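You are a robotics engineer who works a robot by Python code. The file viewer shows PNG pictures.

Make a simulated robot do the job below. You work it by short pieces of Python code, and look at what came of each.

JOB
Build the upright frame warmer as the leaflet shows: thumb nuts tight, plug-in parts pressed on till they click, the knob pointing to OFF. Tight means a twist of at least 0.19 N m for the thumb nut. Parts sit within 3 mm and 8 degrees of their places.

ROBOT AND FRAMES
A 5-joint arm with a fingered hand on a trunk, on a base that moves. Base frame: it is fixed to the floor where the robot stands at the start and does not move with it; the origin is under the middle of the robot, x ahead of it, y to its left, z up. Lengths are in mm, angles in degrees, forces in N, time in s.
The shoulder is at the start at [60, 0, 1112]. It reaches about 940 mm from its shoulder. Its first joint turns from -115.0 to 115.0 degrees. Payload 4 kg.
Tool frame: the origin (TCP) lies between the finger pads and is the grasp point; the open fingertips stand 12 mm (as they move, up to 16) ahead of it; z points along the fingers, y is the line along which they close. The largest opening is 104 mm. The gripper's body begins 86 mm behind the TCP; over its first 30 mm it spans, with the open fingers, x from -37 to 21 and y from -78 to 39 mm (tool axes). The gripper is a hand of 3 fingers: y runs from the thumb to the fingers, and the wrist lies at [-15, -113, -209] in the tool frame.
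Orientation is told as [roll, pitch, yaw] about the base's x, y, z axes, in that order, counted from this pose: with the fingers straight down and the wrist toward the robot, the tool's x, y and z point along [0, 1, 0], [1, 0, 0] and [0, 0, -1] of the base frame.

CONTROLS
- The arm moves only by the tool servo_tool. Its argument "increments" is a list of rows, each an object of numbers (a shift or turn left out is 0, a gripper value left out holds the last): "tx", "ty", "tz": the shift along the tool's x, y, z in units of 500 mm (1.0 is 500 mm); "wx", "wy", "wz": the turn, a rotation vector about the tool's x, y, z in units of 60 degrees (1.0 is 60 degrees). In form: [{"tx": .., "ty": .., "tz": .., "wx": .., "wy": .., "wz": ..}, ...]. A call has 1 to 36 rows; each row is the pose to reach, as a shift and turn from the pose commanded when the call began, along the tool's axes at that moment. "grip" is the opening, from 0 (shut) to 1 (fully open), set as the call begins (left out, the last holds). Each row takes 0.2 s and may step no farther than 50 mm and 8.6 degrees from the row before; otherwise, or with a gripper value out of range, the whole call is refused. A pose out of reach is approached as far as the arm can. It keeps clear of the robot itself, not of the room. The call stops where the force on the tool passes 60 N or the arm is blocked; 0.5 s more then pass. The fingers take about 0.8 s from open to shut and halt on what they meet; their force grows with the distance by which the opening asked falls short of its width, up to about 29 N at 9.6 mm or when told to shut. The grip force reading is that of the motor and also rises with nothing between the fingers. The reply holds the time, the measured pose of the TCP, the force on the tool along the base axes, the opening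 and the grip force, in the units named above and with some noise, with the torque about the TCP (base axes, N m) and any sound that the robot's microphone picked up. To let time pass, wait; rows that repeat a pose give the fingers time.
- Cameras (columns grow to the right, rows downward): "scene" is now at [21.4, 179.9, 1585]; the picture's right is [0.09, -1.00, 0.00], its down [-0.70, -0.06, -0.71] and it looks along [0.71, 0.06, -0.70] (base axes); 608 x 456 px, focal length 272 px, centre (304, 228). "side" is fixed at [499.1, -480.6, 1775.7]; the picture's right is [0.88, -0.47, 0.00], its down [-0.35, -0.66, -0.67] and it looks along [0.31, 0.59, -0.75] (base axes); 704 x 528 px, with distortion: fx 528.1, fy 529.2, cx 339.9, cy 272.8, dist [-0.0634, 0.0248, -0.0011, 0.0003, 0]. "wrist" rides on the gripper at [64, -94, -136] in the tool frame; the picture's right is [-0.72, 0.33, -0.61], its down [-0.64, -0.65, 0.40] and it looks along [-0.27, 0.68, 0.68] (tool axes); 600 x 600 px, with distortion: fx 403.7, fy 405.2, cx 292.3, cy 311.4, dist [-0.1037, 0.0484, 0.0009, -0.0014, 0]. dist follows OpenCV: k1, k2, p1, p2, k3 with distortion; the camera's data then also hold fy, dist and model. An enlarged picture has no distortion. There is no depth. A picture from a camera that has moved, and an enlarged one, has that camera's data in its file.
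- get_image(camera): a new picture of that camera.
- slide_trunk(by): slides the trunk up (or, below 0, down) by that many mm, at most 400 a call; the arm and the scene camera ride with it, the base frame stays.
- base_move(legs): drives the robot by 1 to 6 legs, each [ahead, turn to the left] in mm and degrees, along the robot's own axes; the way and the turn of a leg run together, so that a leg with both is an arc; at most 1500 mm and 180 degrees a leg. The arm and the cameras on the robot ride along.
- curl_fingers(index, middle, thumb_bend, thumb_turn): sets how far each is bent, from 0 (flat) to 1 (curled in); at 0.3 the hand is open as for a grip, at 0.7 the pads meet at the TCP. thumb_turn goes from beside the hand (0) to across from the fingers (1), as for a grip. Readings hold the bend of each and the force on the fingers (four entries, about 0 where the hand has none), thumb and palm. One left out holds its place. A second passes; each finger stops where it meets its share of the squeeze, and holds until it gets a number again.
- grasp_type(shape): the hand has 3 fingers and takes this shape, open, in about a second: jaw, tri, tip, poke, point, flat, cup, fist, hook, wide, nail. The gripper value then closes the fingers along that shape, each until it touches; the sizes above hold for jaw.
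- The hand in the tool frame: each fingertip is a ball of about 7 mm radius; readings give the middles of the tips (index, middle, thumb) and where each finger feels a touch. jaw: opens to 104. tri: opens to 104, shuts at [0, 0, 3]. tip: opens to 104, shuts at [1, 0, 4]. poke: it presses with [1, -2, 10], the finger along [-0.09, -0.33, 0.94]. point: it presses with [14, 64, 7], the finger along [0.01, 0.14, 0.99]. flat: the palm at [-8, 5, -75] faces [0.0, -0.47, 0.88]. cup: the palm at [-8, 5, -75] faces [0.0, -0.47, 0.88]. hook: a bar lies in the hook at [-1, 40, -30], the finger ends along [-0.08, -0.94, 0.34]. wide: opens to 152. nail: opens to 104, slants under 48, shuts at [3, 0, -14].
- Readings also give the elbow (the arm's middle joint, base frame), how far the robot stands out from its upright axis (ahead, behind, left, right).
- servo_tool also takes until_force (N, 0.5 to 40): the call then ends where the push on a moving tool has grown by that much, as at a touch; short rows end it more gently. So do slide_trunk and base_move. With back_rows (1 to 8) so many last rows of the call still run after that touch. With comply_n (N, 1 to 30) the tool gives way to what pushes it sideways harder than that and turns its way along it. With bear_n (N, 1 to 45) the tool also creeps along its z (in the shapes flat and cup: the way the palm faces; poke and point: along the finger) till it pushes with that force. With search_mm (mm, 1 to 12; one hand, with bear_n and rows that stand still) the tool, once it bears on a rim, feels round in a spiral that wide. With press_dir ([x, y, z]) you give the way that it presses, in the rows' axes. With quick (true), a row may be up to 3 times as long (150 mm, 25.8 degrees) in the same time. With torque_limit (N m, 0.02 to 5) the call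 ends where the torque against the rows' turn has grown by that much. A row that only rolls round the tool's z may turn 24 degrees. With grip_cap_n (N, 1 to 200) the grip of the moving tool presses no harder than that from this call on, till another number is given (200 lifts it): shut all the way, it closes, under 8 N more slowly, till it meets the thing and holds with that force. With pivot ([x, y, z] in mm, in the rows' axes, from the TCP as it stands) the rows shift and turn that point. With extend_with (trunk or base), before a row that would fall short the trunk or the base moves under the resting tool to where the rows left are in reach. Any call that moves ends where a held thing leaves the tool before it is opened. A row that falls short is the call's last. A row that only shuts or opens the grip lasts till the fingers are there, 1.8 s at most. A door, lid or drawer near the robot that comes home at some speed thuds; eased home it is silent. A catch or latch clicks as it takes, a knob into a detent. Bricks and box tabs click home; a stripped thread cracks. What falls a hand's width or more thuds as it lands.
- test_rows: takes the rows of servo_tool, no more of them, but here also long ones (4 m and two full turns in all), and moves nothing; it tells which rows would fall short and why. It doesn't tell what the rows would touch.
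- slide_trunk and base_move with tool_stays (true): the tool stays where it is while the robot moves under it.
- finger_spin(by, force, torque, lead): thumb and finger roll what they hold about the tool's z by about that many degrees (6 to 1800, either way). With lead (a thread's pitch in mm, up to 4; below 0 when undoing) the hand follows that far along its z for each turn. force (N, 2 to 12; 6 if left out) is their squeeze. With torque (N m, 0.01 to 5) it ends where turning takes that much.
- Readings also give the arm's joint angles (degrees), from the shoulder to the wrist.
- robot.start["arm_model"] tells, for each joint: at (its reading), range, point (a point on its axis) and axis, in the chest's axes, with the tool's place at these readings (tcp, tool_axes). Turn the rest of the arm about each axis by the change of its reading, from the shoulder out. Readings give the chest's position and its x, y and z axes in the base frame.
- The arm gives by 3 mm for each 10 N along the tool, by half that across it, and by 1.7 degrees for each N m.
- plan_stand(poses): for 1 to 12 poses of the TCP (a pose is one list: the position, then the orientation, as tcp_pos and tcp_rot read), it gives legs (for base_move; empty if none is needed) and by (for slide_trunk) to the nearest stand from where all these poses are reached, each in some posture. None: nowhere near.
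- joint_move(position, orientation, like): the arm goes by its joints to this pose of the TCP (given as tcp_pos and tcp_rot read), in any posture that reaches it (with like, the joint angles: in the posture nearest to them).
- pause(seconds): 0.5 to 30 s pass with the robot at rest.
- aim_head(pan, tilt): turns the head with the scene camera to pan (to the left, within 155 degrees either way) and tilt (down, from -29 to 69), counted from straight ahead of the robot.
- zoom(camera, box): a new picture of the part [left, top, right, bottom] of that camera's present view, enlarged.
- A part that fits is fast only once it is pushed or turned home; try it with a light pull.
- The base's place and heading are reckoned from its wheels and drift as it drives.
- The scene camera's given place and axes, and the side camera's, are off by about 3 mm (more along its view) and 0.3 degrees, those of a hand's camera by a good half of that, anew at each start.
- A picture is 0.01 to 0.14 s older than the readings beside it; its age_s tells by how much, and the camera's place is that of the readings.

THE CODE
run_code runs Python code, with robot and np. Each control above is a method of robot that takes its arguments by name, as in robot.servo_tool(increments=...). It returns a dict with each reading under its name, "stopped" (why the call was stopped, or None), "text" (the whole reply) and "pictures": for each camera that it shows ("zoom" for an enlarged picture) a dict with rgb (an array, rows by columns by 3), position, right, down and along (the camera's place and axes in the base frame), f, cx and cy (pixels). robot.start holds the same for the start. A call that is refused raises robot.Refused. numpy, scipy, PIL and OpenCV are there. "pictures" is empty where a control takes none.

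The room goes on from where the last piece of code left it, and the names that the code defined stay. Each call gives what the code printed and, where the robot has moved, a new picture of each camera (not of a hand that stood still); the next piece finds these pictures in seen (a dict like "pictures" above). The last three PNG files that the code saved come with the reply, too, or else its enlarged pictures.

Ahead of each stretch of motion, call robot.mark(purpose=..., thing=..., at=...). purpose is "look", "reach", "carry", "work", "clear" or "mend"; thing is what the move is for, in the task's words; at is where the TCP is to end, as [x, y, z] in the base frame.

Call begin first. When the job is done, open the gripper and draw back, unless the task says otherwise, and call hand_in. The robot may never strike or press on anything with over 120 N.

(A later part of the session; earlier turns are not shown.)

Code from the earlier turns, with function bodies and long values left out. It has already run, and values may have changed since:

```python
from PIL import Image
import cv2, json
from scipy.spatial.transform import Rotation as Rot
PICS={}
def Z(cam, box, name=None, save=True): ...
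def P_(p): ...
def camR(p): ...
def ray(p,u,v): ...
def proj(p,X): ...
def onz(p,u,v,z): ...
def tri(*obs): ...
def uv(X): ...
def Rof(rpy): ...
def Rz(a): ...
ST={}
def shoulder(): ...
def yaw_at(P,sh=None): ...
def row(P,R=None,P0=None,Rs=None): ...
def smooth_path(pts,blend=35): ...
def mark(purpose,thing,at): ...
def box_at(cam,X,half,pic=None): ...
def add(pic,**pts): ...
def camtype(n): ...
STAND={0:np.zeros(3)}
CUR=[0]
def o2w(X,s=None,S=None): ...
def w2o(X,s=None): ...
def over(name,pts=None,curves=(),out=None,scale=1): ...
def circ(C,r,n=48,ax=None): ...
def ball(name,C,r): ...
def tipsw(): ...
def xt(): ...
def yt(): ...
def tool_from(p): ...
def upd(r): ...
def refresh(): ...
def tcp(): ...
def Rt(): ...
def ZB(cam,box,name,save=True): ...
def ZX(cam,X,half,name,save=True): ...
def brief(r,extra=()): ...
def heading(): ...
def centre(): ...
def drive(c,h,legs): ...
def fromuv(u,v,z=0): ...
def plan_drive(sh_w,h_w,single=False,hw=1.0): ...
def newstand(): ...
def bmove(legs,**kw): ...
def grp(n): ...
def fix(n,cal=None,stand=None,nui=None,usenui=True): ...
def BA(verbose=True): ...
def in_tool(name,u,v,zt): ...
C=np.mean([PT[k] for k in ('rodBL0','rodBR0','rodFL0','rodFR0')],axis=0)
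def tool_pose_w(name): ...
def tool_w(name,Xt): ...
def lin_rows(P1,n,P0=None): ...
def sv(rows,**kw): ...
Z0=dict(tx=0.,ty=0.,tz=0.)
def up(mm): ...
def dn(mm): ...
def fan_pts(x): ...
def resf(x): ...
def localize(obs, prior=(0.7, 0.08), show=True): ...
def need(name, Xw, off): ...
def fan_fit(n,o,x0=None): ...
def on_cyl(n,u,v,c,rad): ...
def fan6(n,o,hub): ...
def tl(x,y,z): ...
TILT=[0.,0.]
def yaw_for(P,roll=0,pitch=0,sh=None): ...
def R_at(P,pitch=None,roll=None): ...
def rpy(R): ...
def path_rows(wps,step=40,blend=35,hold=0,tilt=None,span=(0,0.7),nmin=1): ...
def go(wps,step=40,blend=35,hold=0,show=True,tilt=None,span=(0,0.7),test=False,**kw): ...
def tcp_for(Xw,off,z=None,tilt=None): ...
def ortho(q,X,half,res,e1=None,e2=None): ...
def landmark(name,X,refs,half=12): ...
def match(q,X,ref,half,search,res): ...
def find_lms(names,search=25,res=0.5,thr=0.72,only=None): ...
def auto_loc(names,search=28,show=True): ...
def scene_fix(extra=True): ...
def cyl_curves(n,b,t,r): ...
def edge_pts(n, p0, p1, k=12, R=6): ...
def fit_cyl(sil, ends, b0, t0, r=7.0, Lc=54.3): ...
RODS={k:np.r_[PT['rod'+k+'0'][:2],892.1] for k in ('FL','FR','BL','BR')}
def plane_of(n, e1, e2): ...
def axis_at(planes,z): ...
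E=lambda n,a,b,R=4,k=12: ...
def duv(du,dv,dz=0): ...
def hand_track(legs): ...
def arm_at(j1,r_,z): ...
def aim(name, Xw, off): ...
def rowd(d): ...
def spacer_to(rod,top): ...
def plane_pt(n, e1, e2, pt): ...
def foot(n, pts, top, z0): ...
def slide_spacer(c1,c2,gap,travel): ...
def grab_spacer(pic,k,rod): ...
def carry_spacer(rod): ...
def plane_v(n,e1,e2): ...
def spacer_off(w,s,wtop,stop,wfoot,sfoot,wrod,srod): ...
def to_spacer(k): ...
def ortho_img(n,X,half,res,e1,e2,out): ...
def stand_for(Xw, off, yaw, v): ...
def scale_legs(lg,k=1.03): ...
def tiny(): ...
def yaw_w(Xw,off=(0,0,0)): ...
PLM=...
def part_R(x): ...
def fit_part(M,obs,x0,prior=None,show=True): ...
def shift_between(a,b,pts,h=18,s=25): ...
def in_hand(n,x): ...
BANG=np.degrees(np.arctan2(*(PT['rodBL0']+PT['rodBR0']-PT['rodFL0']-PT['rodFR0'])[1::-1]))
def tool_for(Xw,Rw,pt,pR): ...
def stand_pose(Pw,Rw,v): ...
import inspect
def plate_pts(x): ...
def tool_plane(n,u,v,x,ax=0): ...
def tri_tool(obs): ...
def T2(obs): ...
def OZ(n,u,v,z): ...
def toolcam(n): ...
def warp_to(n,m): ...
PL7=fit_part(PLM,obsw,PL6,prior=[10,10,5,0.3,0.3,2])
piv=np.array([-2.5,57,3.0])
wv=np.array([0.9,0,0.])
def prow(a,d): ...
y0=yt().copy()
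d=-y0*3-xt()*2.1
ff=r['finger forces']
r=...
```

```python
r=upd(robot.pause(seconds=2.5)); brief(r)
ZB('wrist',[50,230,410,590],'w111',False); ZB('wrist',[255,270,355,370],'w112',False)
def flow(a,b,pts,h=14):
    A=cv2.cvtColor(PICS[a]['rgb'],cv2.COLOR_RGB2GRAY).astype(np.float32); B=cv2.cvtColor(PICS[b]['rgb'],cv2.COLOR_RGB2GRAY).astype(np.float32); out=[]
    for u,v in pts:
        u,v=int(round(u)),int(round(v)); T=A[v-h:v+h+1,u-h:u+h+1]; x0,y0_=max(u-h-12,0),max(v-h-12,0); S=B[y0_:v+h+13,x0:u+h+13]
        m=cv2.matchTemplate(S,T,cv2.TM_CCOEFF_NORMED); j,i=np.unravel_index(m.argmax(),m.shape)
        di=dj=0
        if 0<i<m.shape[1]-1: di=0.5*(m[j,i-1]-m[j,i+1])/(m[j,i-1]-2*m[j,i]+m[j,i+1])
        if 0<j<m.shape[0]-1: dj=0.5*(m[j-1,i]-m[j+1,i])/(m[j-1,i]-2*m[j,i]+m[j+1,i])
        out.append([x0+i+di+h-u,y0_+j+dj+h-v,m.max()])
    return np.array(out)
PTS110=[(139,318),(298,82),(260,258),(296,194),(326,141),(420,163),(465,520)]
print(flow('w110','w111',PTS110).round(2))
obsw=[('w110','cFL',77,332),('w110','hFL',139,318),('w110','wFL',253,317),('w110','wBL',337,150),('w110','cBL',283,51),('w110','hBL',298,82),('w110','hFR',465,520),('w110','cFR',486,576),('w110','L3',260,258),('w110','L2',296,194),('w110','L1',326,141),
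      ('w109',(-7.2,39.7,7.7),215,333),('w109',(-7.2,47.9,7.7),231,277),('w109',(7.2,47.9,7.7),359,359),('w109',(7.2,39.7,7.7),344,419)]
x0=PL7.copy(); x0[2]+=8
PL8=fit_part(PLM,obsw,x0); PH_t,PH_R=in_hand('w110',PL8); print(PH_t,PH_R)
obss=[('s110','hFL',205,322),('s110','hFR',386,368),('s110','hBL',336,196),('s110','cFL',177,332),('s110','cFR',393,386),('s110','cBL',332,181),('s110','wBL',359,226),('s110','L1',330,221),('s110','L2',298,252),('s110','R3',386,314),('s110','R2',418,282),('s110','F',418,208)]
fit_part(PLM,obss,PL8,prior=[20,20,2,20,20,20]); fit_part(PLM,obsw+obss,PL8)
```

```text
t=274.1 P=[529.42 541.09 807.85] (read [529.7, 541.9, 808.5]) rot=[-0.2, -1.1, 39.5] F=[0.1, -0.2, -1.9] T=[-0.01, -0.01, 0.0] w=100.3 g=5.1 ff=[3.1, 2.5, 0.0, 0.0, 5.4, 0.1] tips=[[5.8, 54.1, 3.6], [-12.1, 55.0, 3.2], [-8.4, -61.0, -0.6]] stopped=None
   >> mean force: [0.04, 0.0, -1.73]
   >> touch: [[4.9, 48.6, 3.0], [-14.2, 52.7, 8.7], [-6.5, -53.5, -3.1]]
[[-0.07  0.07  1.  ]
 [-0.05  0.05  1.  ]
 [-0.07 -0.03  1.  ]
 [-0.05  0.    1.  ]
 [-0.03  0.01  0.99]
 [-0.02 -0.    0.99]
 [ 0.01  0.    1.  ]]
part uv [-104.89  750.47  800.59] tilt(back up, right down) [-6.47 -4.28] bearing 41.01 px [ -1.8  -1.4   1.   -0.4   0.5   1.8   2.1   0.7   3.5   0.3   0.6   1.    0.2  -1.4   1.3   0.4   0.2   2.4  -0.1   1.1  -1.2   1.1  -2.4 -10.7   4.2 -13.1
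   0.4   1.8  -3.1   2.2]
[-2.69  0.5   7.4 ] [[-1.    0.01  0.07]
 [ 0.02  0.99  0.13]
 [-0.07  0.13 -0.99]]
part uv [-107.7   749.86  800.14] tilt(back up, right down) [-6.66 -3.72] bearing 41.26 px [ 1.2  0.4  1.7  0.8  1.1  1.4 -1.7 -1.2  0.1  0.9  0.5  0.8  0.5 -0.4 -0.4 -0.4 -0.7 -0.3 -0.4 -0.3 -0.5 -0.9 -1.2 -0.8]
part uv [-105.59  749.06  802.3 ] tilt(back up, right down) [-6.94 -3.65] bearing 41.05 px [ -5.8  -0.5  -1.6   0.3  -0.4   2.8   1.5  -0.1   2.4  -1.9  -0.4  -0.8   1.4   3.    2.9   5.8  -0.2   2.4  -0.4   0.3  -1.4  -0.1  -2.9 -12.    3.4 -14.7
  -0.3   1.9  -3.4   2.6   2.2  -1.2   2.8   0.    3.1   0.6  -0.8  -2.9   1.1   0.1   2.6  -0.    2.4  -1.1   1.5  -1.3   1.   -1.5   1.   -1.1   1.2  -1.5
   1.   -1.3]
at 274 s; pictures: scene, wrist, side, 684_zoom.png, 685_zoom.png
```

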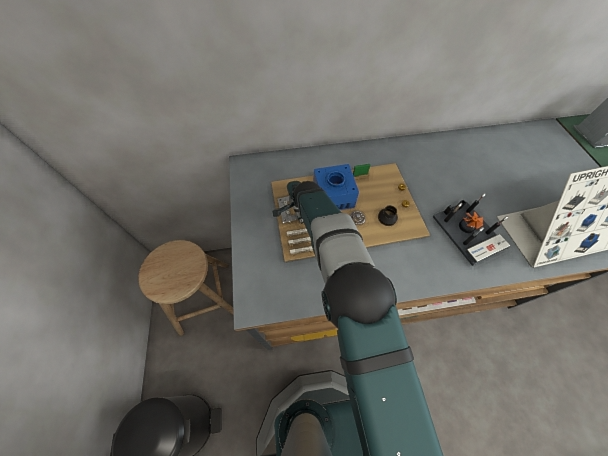

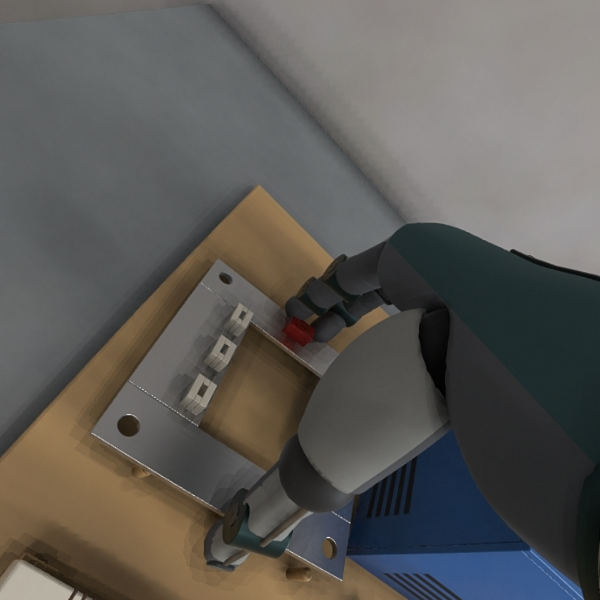

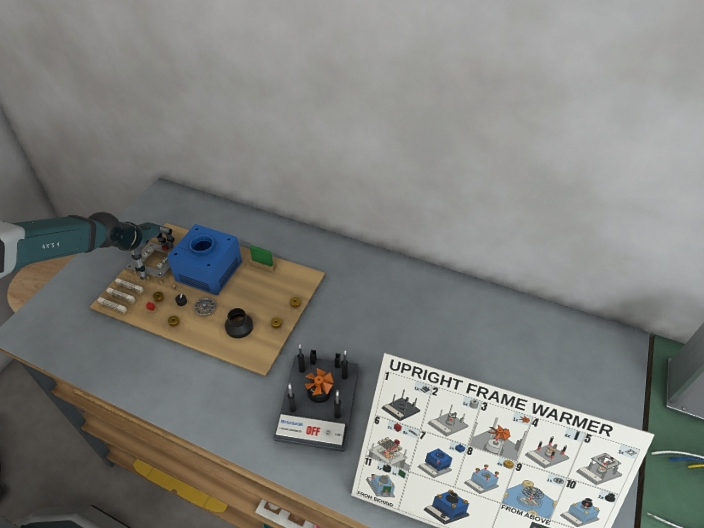

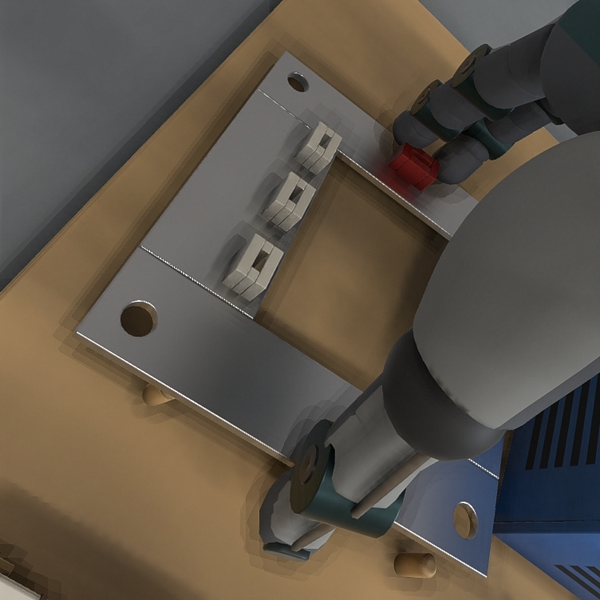

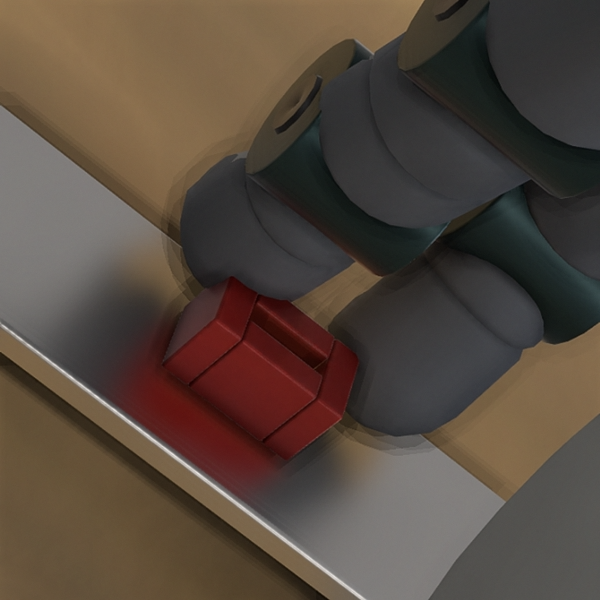

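```python
obsw=[o for o in obsw if o[0]=='w110']
PL8=fit_part(PLM,obsw,PL8); PH_t,PH_R=in_hand('w110',PL8)
Cw=np.r_[np.mean([RODS[k] for k in RODS],axis=0)[:2],915]
print(Cw,C)
for rr in (0,-2,-4):
    Rw=part_R(np.r_[0,0,0,0,rr,BANG]); Pw,Rtw=tool_for(Cw,Rw,PH_t,PH_R)
    s=stand_pose(Pw,Rtw,5); print(rr,'tool rpy',rpy(Rtw),'shoulder uv',uv(s),'r',np.linalg.norm((Pw-s)[:2]).round(),'az',np.degrees(np.arctan2(*(Pw-s)[1::-1])).round(1))
print(uv(o2w(shoulder())),heading(),STAND[CUR[0]],uv(o2w(np.r_[centre(),0])))
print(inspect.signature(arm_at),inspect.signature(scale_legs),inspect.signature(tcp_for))
```

```text
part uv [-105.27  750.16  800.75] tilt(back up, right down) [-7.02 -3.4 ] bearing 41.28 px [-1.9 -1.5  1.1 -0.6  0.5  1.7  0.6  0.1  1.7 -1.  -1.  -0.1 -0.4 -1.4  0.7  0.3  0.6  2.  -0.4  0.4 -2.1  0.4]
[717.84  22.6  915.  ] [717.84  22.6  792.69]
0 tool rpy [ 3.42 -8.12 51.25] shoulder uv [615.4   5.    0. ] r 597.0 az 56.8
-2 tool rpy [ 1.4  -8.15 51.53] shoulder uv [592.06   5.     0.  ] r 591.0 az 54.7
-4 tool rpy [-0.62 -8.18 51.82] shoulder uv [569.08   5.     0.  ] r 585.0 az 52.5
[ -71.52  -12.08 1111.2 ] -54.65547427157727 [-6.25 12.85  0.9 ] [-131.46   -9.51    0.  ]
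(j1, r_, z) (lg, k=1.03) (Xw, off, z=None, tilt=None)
at 274 s; pictures: none, as the robot has not moved
```

```python
Rw=part_R(np.r_[0,0,0,0,-1.5,BANG]); Pw,Rtw=tool_for(np.r_[C[:2],922],Rw,PH_t,PH_R); s=stand_pose(Pw,Rtw,5); print(uv(s),rpy(Rtw))
legs=plan_drive(s,-45.3); legs=scale_legs(legs)
Pm=arm_at(99.5,592,930); print(uv(o2w(Pm)))
mark('carry','plate',w2o(Pw))
P0=tcp()
go([P0+[0,0,45],P0*0.75+Pm*0.25+[0,0,75],Pm],step=15,blend=30,tilt=[1.9,-8.1],span=(0.1,0.9),hold=1)
ZB('wrist',[50,230,410,590],'w113',False); print(flow('w110','w113',PTS110).round(2))
print(hand_track(legs))
```

```text
[597.86   5.     0.  ] [ 1.9  -8.15 51.46]
legs [[335.2, 2.1], [335.2, 6.36]] end heading -46.2 centre uv [538.24  -1.27] max v -1.3
[-159.04  573.41  930.  ]
t=275.6 P=[519.87 538.4  864.75] (read [519.1, 537.9, 866.5]) rot=[0.4, -2.4, 39.3] F=[-0.2, -1.2, 0.4] T=[0.01, -0.03, 0.01] w=95.9 g=0.2 ff=[0.0, 0.0, 0.0, 0.1, 0.0, 0.1] tips=[[6.8, 53.0, 4.1], [-12.1, 49.5, 2.7], [-8.4, -56.8, 0.6]] stopped=stopped in row 6: the held thing left the tool; the commanded pose is now the measured one
   >> stopped in row 6: the held thing left the tool; the commanded pose is now the measured one
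   err [161.3   64.8  -65.25]
[[ -4.37 -12.     0.1 ]
 [  5.88   8.12   0.49]
 [-12.    -4.72   0.36]
 [ 11.16 -12.     0.24]
 [-10.7  -12.     0.21]
 [-12.   -12.     0.34]
 [ -0.51  12.     0.09]]
[[-32. 737.]
 [ 47. 735.]
 [127. 733.]
 [206. 732.]
 [272. 732.]
 [337. 734.]
 [403. 738.]
 [468. 744.]]
at 276 s; pictures: scene, wrist, side, 689_zoom.png
```

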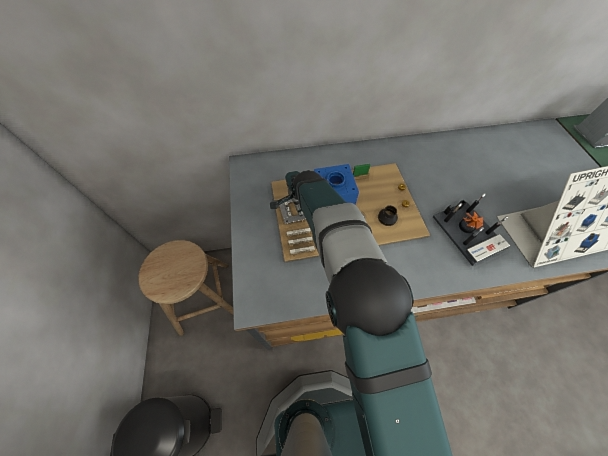

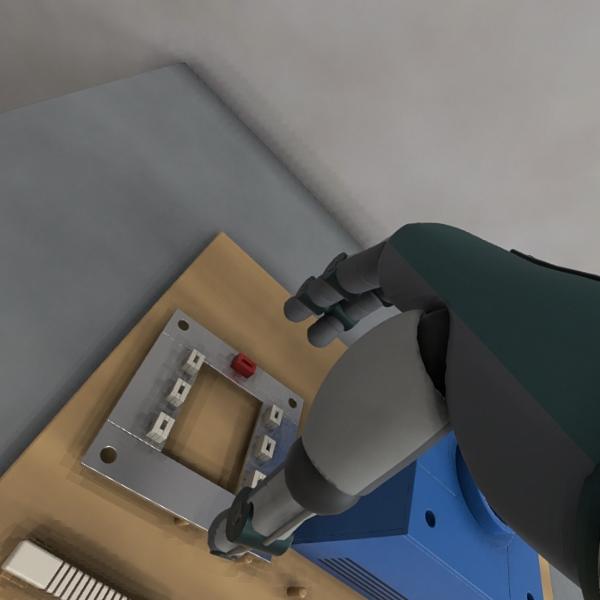

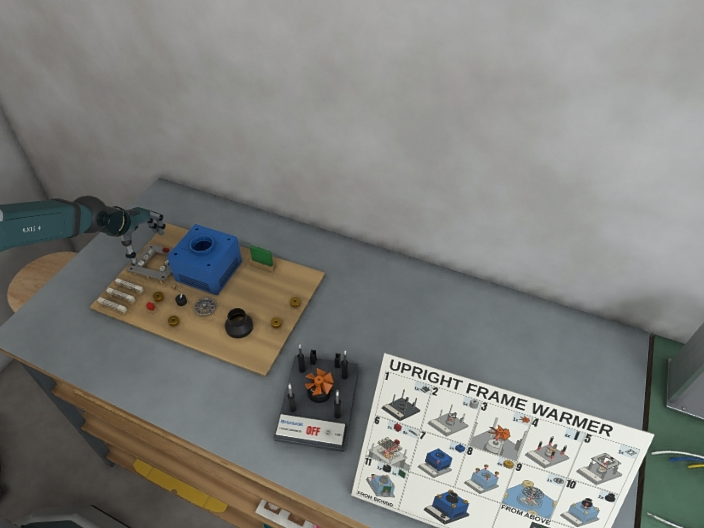

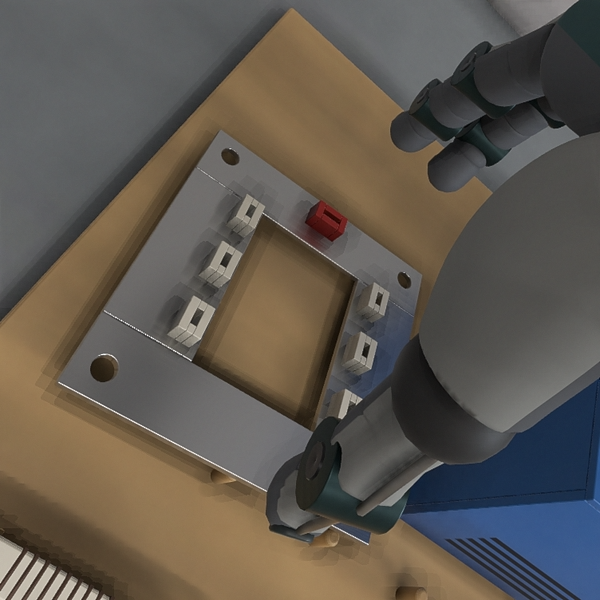

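```python
def sl(a,b): return round(float(np.degrees(np.arctan2(b[1]-a[1],b[2]-a[2]))),1)
a=tool_plane('w109',299,103,14.3); b=tool_plane('w109',258,228,5.8); print('index DIP',a,'ball',b,'inward',-sl(a,b))
a=tool_plane('s110',414,170,-1.5); b=tool_plane('s110',413,190,5.8); print('index side',a,b)
a=tool_plane('s110',466,167,-20); b=tool_plane('s110',451,200,-12.1); print('middle DIP',a,'ball',b,'inward',-sl(a,b))
a=tool_plane('w110',310,462,1.5); a2=tool_plane('s110',289,336,-15.5); print('thumb IP',a,a2,'nail',tool_plane('w110',287,549,-8.4),tool_plane('s110',279,394,-8.4))
obsw=[('w113','cFL',58,382),('w113','hFL',104,367),('w113','wFL',193,362),('w113','wBL',264,213),('w113','wBR',356,280),('w113','cBL',220,130),('w113','hBL',230,157),('w113','hBR',404,280),('w113','cBR',422,274),('w113','cFR',369,543),('w113','L3',196,316),('w113','L2',225,259),('w113','L1',251,210),('w113','F',331,217),('w113','R1',379,298),('w113','R2',366,350)]
PL9=fit_part(PLM,obsw,PL7); R=part_R(PL9)
for u in (-135,-95,-55): print('peg in plate',((fromuv(u,700.2,798)-PL9[:3])@R).round(1))
ZX('side',PL9[:3]+[0,0,10],58.7,'s113')
p=PICS['s110']; Image.fromarray(p['rgb']).crop((200,130,500,410)).resize((1050,980),Image.BICUBIC).save('o2.png')
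```

```text
index DIP [ 14.3   48.6  -12.24] ball [ 5.8  52.01  4.59] inward -11.4
index side [ -1.5   47.99 -14.74] [ 5.8  50.09  2.53]
middle DIP [-20.    59.31 -12.48] ball [-12.1   52.03   4.16] inward 23.6
thumb IP [  1.5  -56.41 -12.8 ] [-15.5  -58.92 -24.77] nail [ -8.4  -68.42   1.  ] [ -8.4  -69.81   3.14]
part uv [-102.6   750.54  793.22] tilt(back up, right down) [-6.91 -0.37] bearing 44.04 px [-0.7 -0.7  1.   0.3 -0.9 -1.1 -0.9  0.5  2.1 -1.4  0.  -0.8 -0.  -0.  -0.  -0.4  0.2  0.2  0.3  0.8  1.1  0.6  0.9  0.7 -0.6  1.3  0.1  0.2 -1.   0.2 -1.
 -0.8]
peg in plate [-36.9 -47.4  -0.7]
peg in plate [  2.9 -51.   -1.4]
peg in plate [ 42.7 -54.7  -2.1]
at 276 s; pictures: s113.png, o2.png
```

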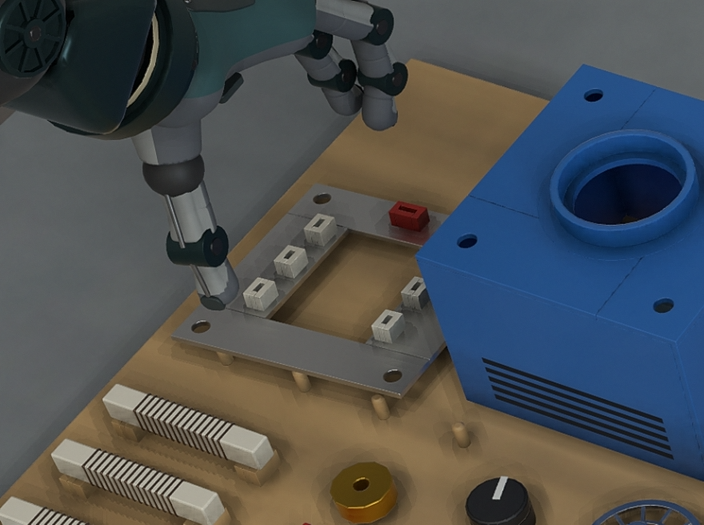

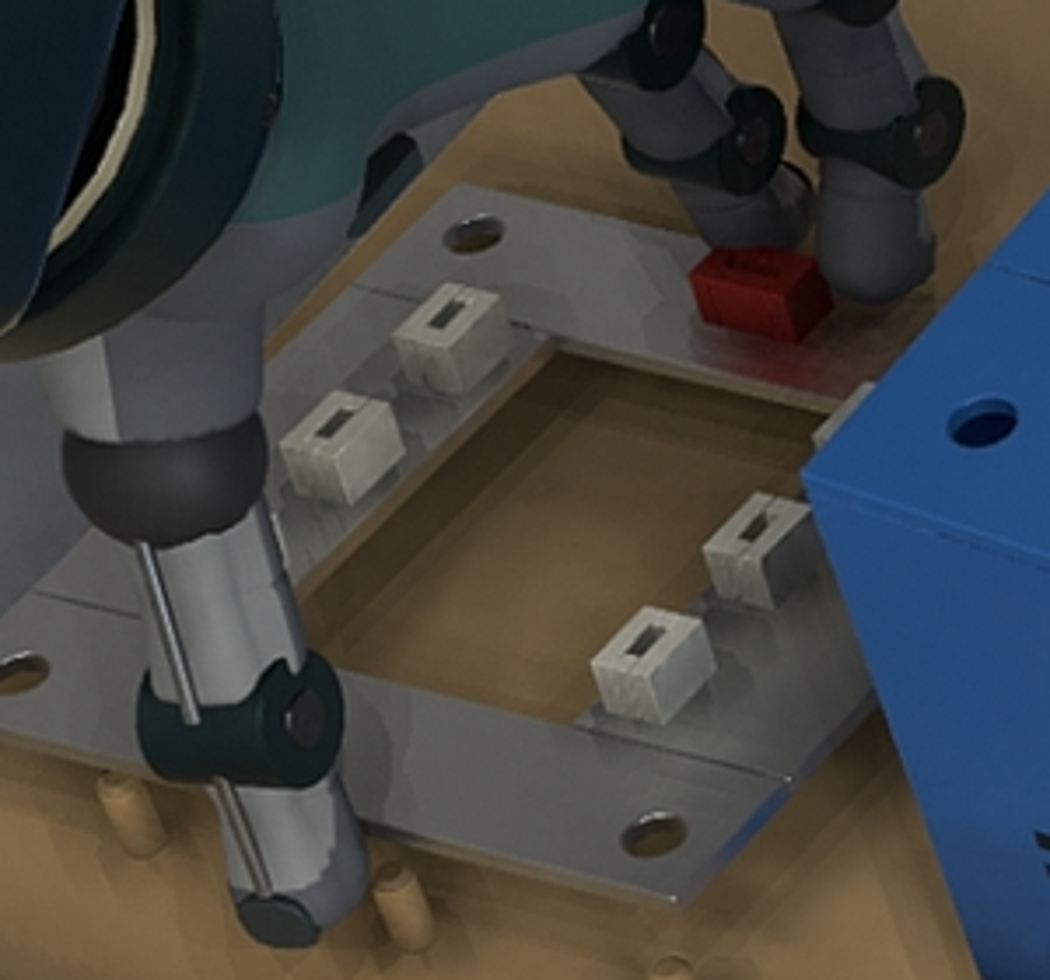

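```python
for nm,ip,nl,sip,snl in (('90',('w90',304,397),('w90',268,474),('s90',295,327),('s90',281,378)),('88',('w88',284,493),('w88',243,570),('s88',263,351),('s88',249,399)),('102',('w102',289,500),('w102',240,588),('s102',267,351),('s102',248,401)),('79 jaw',('w80',372,140),('w80',240,412),('s79',279.2,334.5),('s79',264.7,386.7)),('82 curl',('w83',250,240),None,('s82',304,311),('s82',305.4,351.2))):
    tips=PICS[ip[0]]['st']['fingertips']; x=tips[2][0]
    I1=tool_plane(*ip,x+8.7); I2=tool_plane(*sip,x-8.7); N2=tool_plane(*snl,x)
    print(nm,'tip',tips[2],'IP',I1.round(1),I2.round(1),'nail',N2.round(1),'slant by tip',sl(I1,tips[2]),'IP->nail (side)',sl(I2,N2), 'wrist', sl(I1,tool_plane(*nl,x)) if nl else None)
```

```text
90 tip [0.7, -51.8, 4.1] IP [  9.4 -47.3 -14.5] [ -8.  -47.7 -17.3] nail [  0.7 -58.5   7.9] slant by tip -13.5 IP->nail (side) -23.2 wrist -27.7
88 tip [-0.1, -67.4, -2.7] IP [  8.6 -65.9 -22.3] [ -8.8 -67.1 -22.5] nail [ -0.1 -76.7   1.3] slant by tip -4.3 IP->nail (side) -22.0 wrist -24.7
102 tip [-0.4, -70.0, -4.3] IP [  8.3 -67.  -24.6] [ -9.1 -66.8 -22.3] nail [ -0.4 -79.2  -0.5] slant by tip -8.4 IP->nail (side) -29.6 wrist -27.5
79 jaw tip [-0.1, -59.4, 0.1] IP [  8.6 -57.1 -16.2] [ -8.8 -60.2 -20.8] nail [ -0.1 -70.1   5.2] slant by tip -8.2 IP->nail (side) -21.0 wrist -27.1
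82 curl tip [0.6, -34.9, 3.6] IP [  9.3 -42.6 -17.4] [ -8.1 -42.7 -17.6] nail [  0.6 -42.3  11.2] slant by tip 20.2 IP->nail (side) 0.9 wrist None
at 276 s; pictures: none, as the robot has not moved
```

```python
pt,pR=in_hand('w113',PL9)
S=tcp()+Rt()@(pt+pR@np.array([0,47.9+6.9+2,7.0]))
Rg=R_at(tcp()+y0*10,pitch=-3.8,roll=0); Pg=S-Rg@np.array([-2.5,51.5,4.5]); print(Pg)
mark('mend','plate',Pg)
r=upd(robot.grasp_type(shape='wide'))
go([np.r_[Pg[:2],Pg[2]+35],np.r_[Pg[:2],Pg[2]+15]],step=10,blend=8,hold=3,grip=0.83,tilt=[0,-3.8],grip_cap_n=14)
r=upd(robot.curl_fingers(index=0.35,middle=0.35))
r=upd(robot.pause(seconds=0.6)); brief(r,['bend'])
ZB('wrist',[50,230,410,590],'w114'); ZB('wrist',[255,270,355,370],'w115'); ZX('side',o2w(tcp()),58.7,'s114')
```

```text
[533.48 545.65 794.42]
t=278.6 P=[532.23 546.9  810.29] (read [534.3, 545.6, 809.7]) rot=[0.3, -3.9, 39.1] F=[0.1, 1.1, -0.2] T=[-0.02, 0.03, 0.01] w=126.5 g=0.1 ff=[0.0, 0.0, 0.0, 0.0, 0.0, 0.0] tips=[[6.1, 69.3, -3.5], [-10.6, 70.1, -1.7], [-0.1, -70.3, -4.9]] stopped=None
   >> mean force: [-0.1, -0.06, 0.06]
   err [-1.25  1.25  0.87]
t=280.5 P=[532.33 546.9  810.3 ] (read [534.3, 545.6, 809.7]) rot=[0.3, -3.9, 39.1] F=[-1.1, -0.5, -0.5] T=[-0.03, 0.0, 0.02] w=109.0 g=0.0 ff=[0.0, 0.1, 0.0, 0.0, 0.0, 0.1] tips=[[6.5, 52.4, 4.5], [-11.1, 52.1, 4.3], [0.3, -71.0, -4.8]] stopped=None bend=[0.35, 0.35, 0.14, 1.0]
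   >> mean force: [0.1, 0.27, -0.14]
at 280 s; pictures: scene, wrist, side, w114.png, w115.png, s114.png
```

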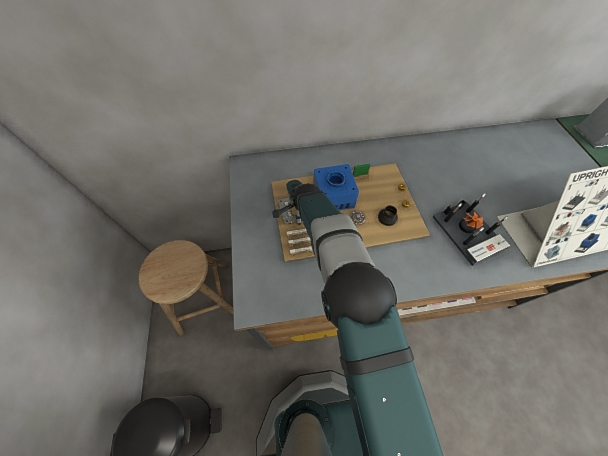

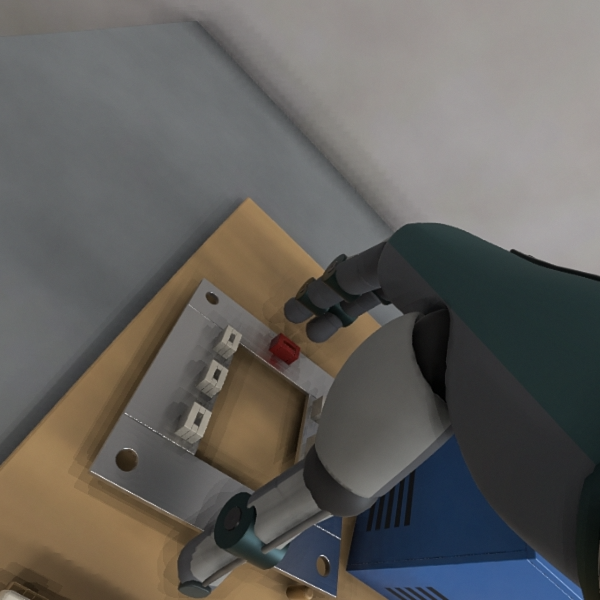

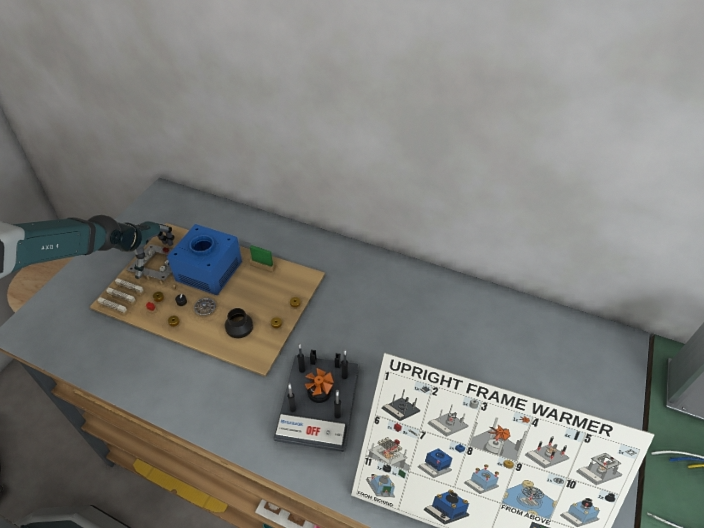

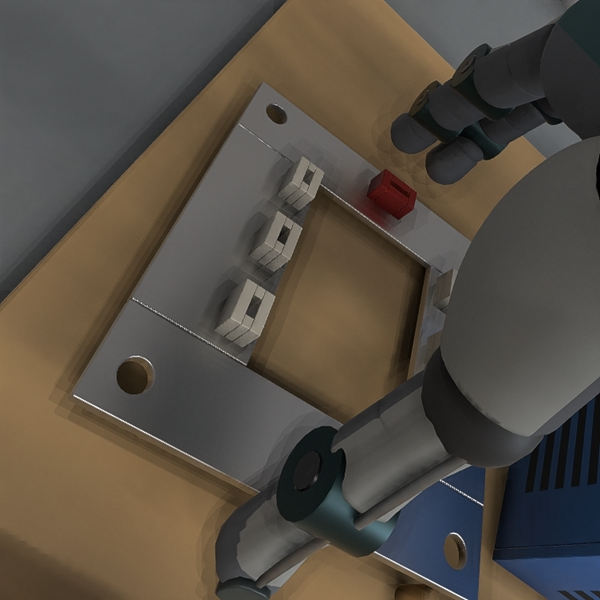

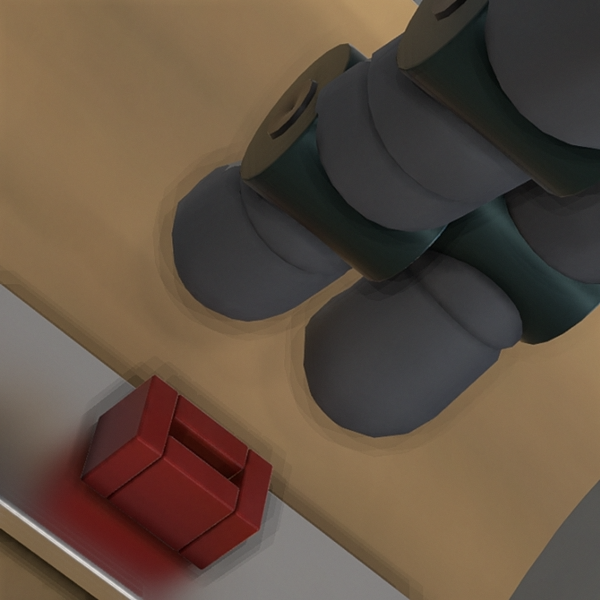

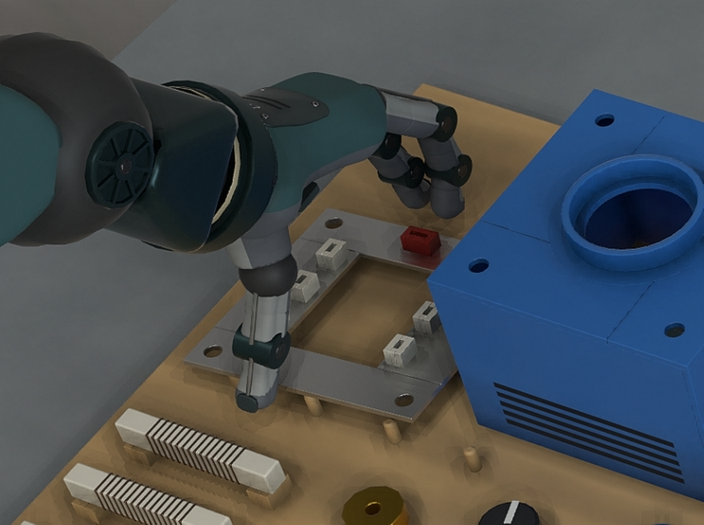

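```python
x=0.3
I1=tool_plane('w114',306,470,x+8.7); I2=tool_plane('s114',282,351,x-8.7); N2=tool_plane('s114',247,402,x); N1=tool_plane('w114',243,590,x)
print(I1,I2,N1,N2,sl(I1,ST['fingertips'][2]),sl(I2,N2),sl(I1,N1))
obsw=[('w114','cFL',73,396),('w114','hFL',135,375),('w114','wFL',247,365),('w114','wBL',320,184),('w114','wBR',428,264),('w114','cBL',265,82),('w114','hBL',276,114),('w114','hFR',455,550),('w114','L3',254,305),('w114','L2',284,234),('w114','L1',309,177),('w114','F',398,190),
      ('w115',(-7.2,39.7,7.7),137,435),('w115',(-7.2,47.9,7.7),155,375),('w115',(7.2,47.9,7.7),271,466),('w115',(7.2,39.7,7.7),254,529)]
PL10=fit_part(PLM,obsw,PL9,prior=[10,10,5,0.3,0.3,2]); pt,pR=in_hand('w114',PL10)
for q in ((0,47.9,7.7),(0,55,0),(0,-55,0)): print(q,pt+pR@np.array(q))
print(tri_tool([('w115',250,243),('s114',413,195)]),tri_tool([('w115',383,358),('s114',448,202)]))
Image.fromarray(np.hstack([np.array(Image.fromarray(PICS[n]['rgb']).crop((190,200,350,440)).resize((480,720),Image.BICUBIC)) for n in ('s88','s102','s114')])).save('o2.png')
```

```text
[  9.   -62.37 -27.49] [ -8.4  -58.78 -15.6 ] [  0.3  -78.73  -5.76] [  0.3  -79.08  -1.63] -20.8 -55.5 -37.0
part uv [-103.83  750.28  794.78] tilt(back up, right down) [-6.55 -0.16] bearing 44.05 px [-0.5 -1.5  1.5 -0.6  0.4  0.4 -0.5 -1.6  3.4  0.3 -1.5 -1.7  1.  -0.7  0.2 -1.  -0.1  1.4 -0.1  0.7 -0.8 -0.2  1.1 -1.2 -2.6  1.3 -3.  -1.2  0.8  0.3  4.2
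  1.2]
(0, 47.9, 7.7) [-3.2  41.82 16.24]
(0, 55, 0) [-2.82 47.38 25.1 ]
(0, -55, 0) [-10.15 -60.53   5.08]
(array([ 5.5, 49.4,  5.5]), [np.float64(1.0), np.float64(1.0)]) (array([-11.3,  51.2,   6.2]), [np.float64(0.5), np.float64(0.5)])
at 280 s; pictures: o2.png
```

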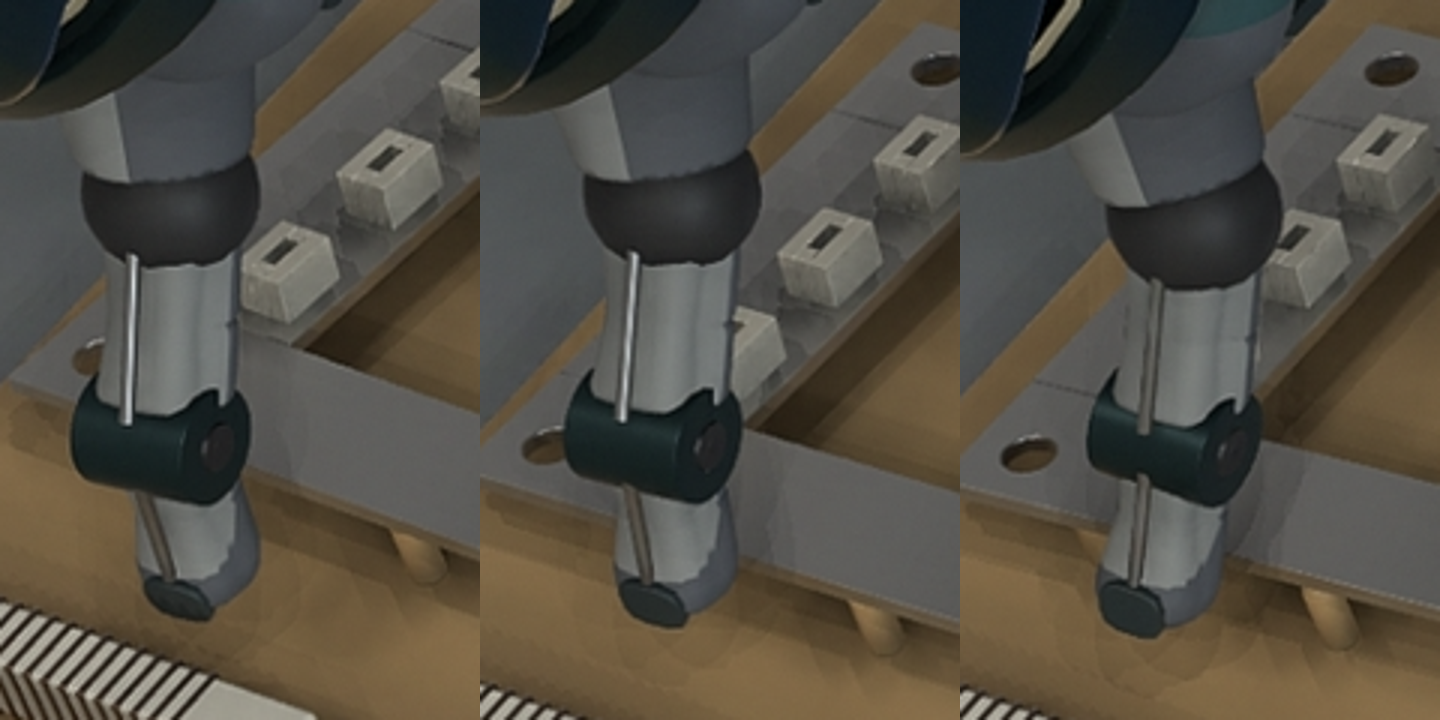

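```python
P0=tcp()
go([P0+[0,0,20]],step=12,grip=0.83,show=False)
r=upd(robot.grasp_type(shape='jaw')); r=sv([Z0],grip=0.3)
r=upd(robot.grasp_type(shape='wide')); brief(r,['bend'])
go([P0+y0*-1.0],step=5,hold=3,grip=0.82)
r=upd(robot.curl_fingers(index=0.35,middle=0.35))
r=upd(robot.pause(seconds=0.6)); brief(r,['bend'])
ZB('wrist',[50,230,410,590],'w116'); ZB('wrist',[255,270,355,370],'w117'); ZX('side',o2w(tcp()),58.7,'s116')
```

```text
t=284.5 P=[533.3  546.64 831.15] (read [531.5, 546.5, 830.5]) rot=[-0.1, -3.6, 39.6] F=[0.5, -0.4, 0.9] T=[0.01, -0.01, -0.01] w=30.1 g=0.2 ff=[0.0, 0.1, 0.0, 0.0, 0.0, 0.1] tips=[[5.9, 19.6, 3.8], [-10.9, 23.1, 4.3], [-0.8, -21.2, 3.5]] stopped=None
   >> mean force: [0.09, -0.16, -0.11]
t=285.4 P=[533.3  546.64 831.15] (read [531.5, 546.5, 830.5]) rot=[-0.1, -3.6, 39.6] F=[-0.2, 0.1, 0.4] T=[0.0, 0.03, 0.0] w=147.4 g=0.1 ff=[0.0, 0.1, 0.0, 0.0, 0.1, 0.1] tips=[[5.9, 81.0, -13.4], [-10.4, 81.5, -12.3], [-0.8, -80.1, -12.2]] stopped=None bend=[0.15, 0.17, 0.0, 1.0]
t=287.4 P=[531.81 545.95 809.09] (read [531.6, 545.2, 809.2]) rot=[-0.1, -3.6, 39.6] F=[-0.3, 0.3, 0.0] T=[0.02, 0.03, 0.02] w=125.0 g=0.0 ff=[0.0, 0.0, 0.0, 0.0, 0.0, 0.1] tips=[[6.0, 68.2, -3.0], [-11.2, 70.1, -2.4], [0.4, -69.4, -4.9]] stopped=None
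   >> mean force: [0.0, -0.26, 0.09]
   err [ 0.25 -0.31 -1.2 ]
t=289.1 P=[531.81 546.05 809.09] (read [531.6, 545.2, 809.2]) rot=[-0.1, -3.6, 39.6] F=[-0.5, -0.8, -1.1] T=[0.01, -0.01, -0.01] w=108.2 g=0.2 ff=[0.0, 0.0, 0.1, 0.0, 0.1, 0.0] tips=[[5.8, 52.9, 4.3], [-11.2, 51.3, 4.8], [-0.3, -69.7, -3.8]] stopped=None bend=[0.35, 0.35, 0.13, 1.0]
   >> mean force: [0.25, 0.26, 0.18]
at 289 s; pictures: scene, wrist, side, w116.png, w117.png, s116.png
```

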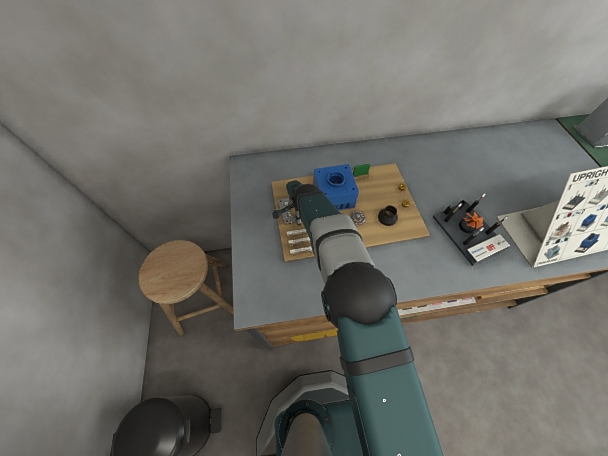

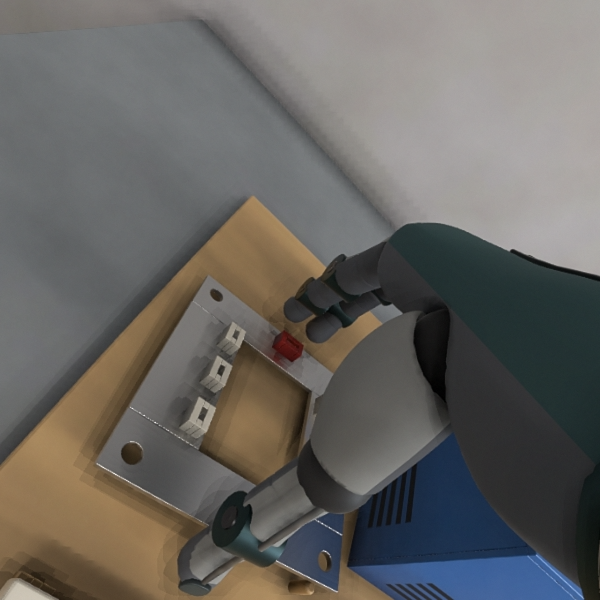

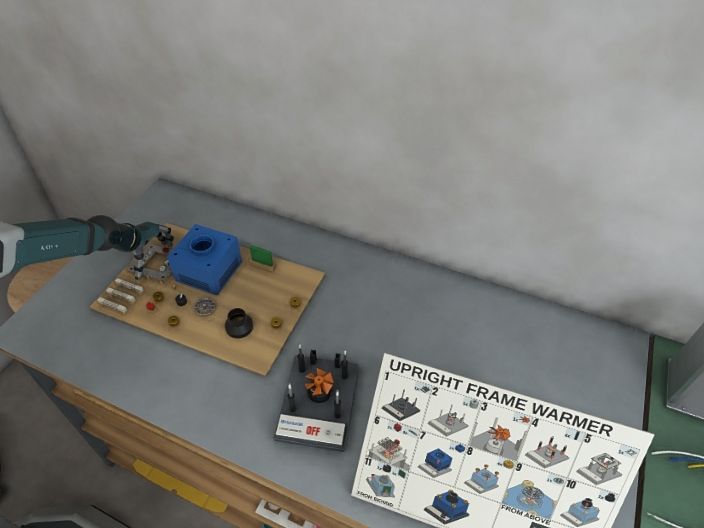

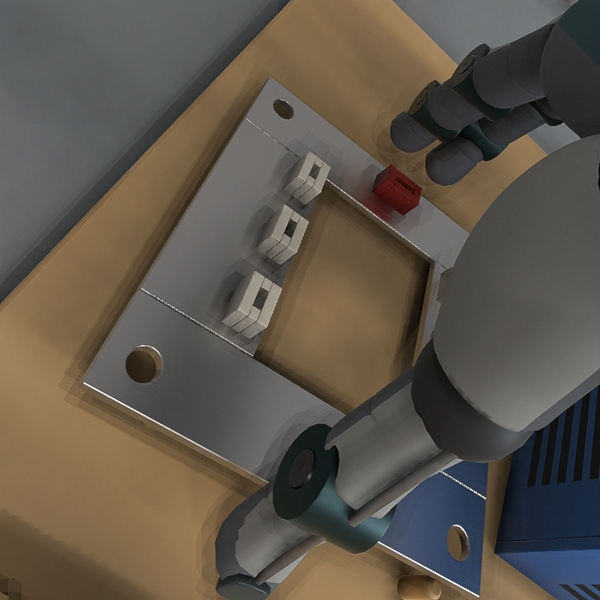

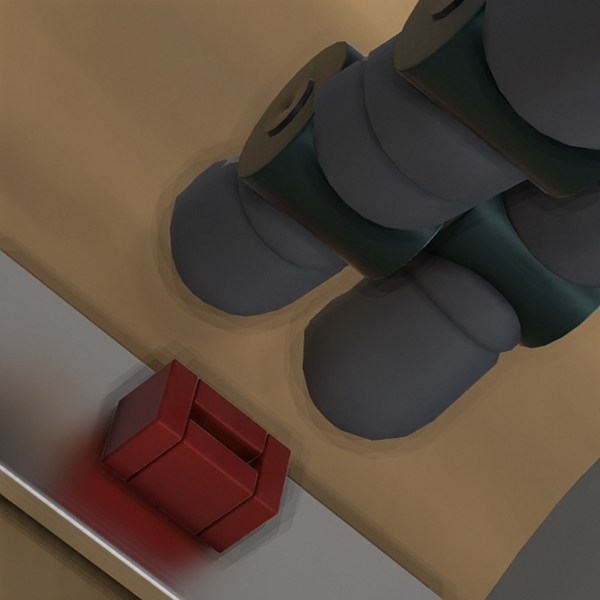

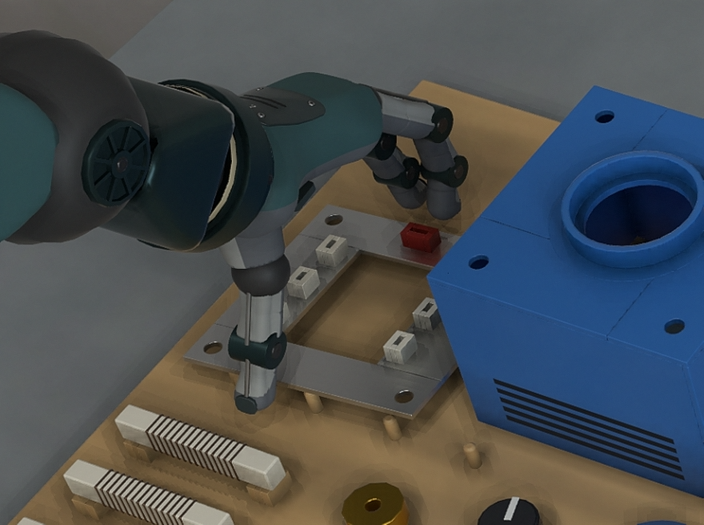

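```python
obsw=[('w116','cFL',83,382),('w116','hFL',144,364),('w116','wFL',254,356),('w116','wBL',326,178),('w116','wBR',432,260),('w116','cBL',270,77),('w116','hBL',283,108),('w116','hFR',457,543),('w116','L3',261,297),('w116','L2',289,228),('w116','L1',315,171),('w116','F',403,187),('w116','cFR',479,596)]
PL11=fit_part(PLM,obsw,PL10,prior=[10,10,5,0.3,0.3,2]); pt,pR=in_hand('w116',PL11)
e=pt+pR@np.array([-16,-55,0]); print('edge',e)
y0=yt().copy(); y0[2]=0; y0/=np.linalg.norm(y0)
piv=np.array([0,-69.7,-3.8]); wv=np.array([-3.5,0,0.])
d=xt()*e[0]; d[2]=0
mark('mend','plate',tcp()+d+y0*19+[0,0,-8])
rows=[prow(0.5,d*0.6-y0*1+[0,0,-2]),prow(1,d-y0*1.5+[0,0,-6]),prow(1,d-y0*1+[0,0,-10.5])]+[prow(1,d+y0*s+[0,0,-11.3]) for s in (2,5,8,11,14,17,20)]
r=sv(rows,until_force=6); TILT[:]=[0,-7.1]
ZB('wrist',[50,230,410,590],'w118'); ZX('side',o2w(tcp()),58.7,'s118')
```

```text
part uv [-103.07  751.48  793.95] tilt(back up, right down) [-6.74  0.12] bearing 43.92 px [-0.7 -0.4  0.8 -0.8 -0.5  0.6 -1.3 -0.1  2.5  0.7 -0.  -0.9  0.2  1.  -0.  -1.4 -0.4  1.3  1.1  0.4 -0.9  0.8  0.3 -1.6  0.   0.4]
edge [  5.8  -59.35   4.8 ]
t=291.4 P=[543.82 561.85 802.61] (read [542.6, 561.9, 802.1]) rot=[0.3, -7.0, 39.6] F=[-0.1, 0.5, 1.0] T=[-0.02, 0.04, 0.01] w=109.1 g=0.4 ff=[0.0, 0.0, 0.0, 0.1, 0.9, 0.0] tips=[[5.8, 52.9, 4.3], [-11.2, 51.3, 4.8], [-0.5, -71.9, -3.9]] stopped=None
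   >> touch: [-, -, [0.4, -69.9, 3.5]]
at 291 s; pictures: scene, wrist, side, w118.png, s118.png
```

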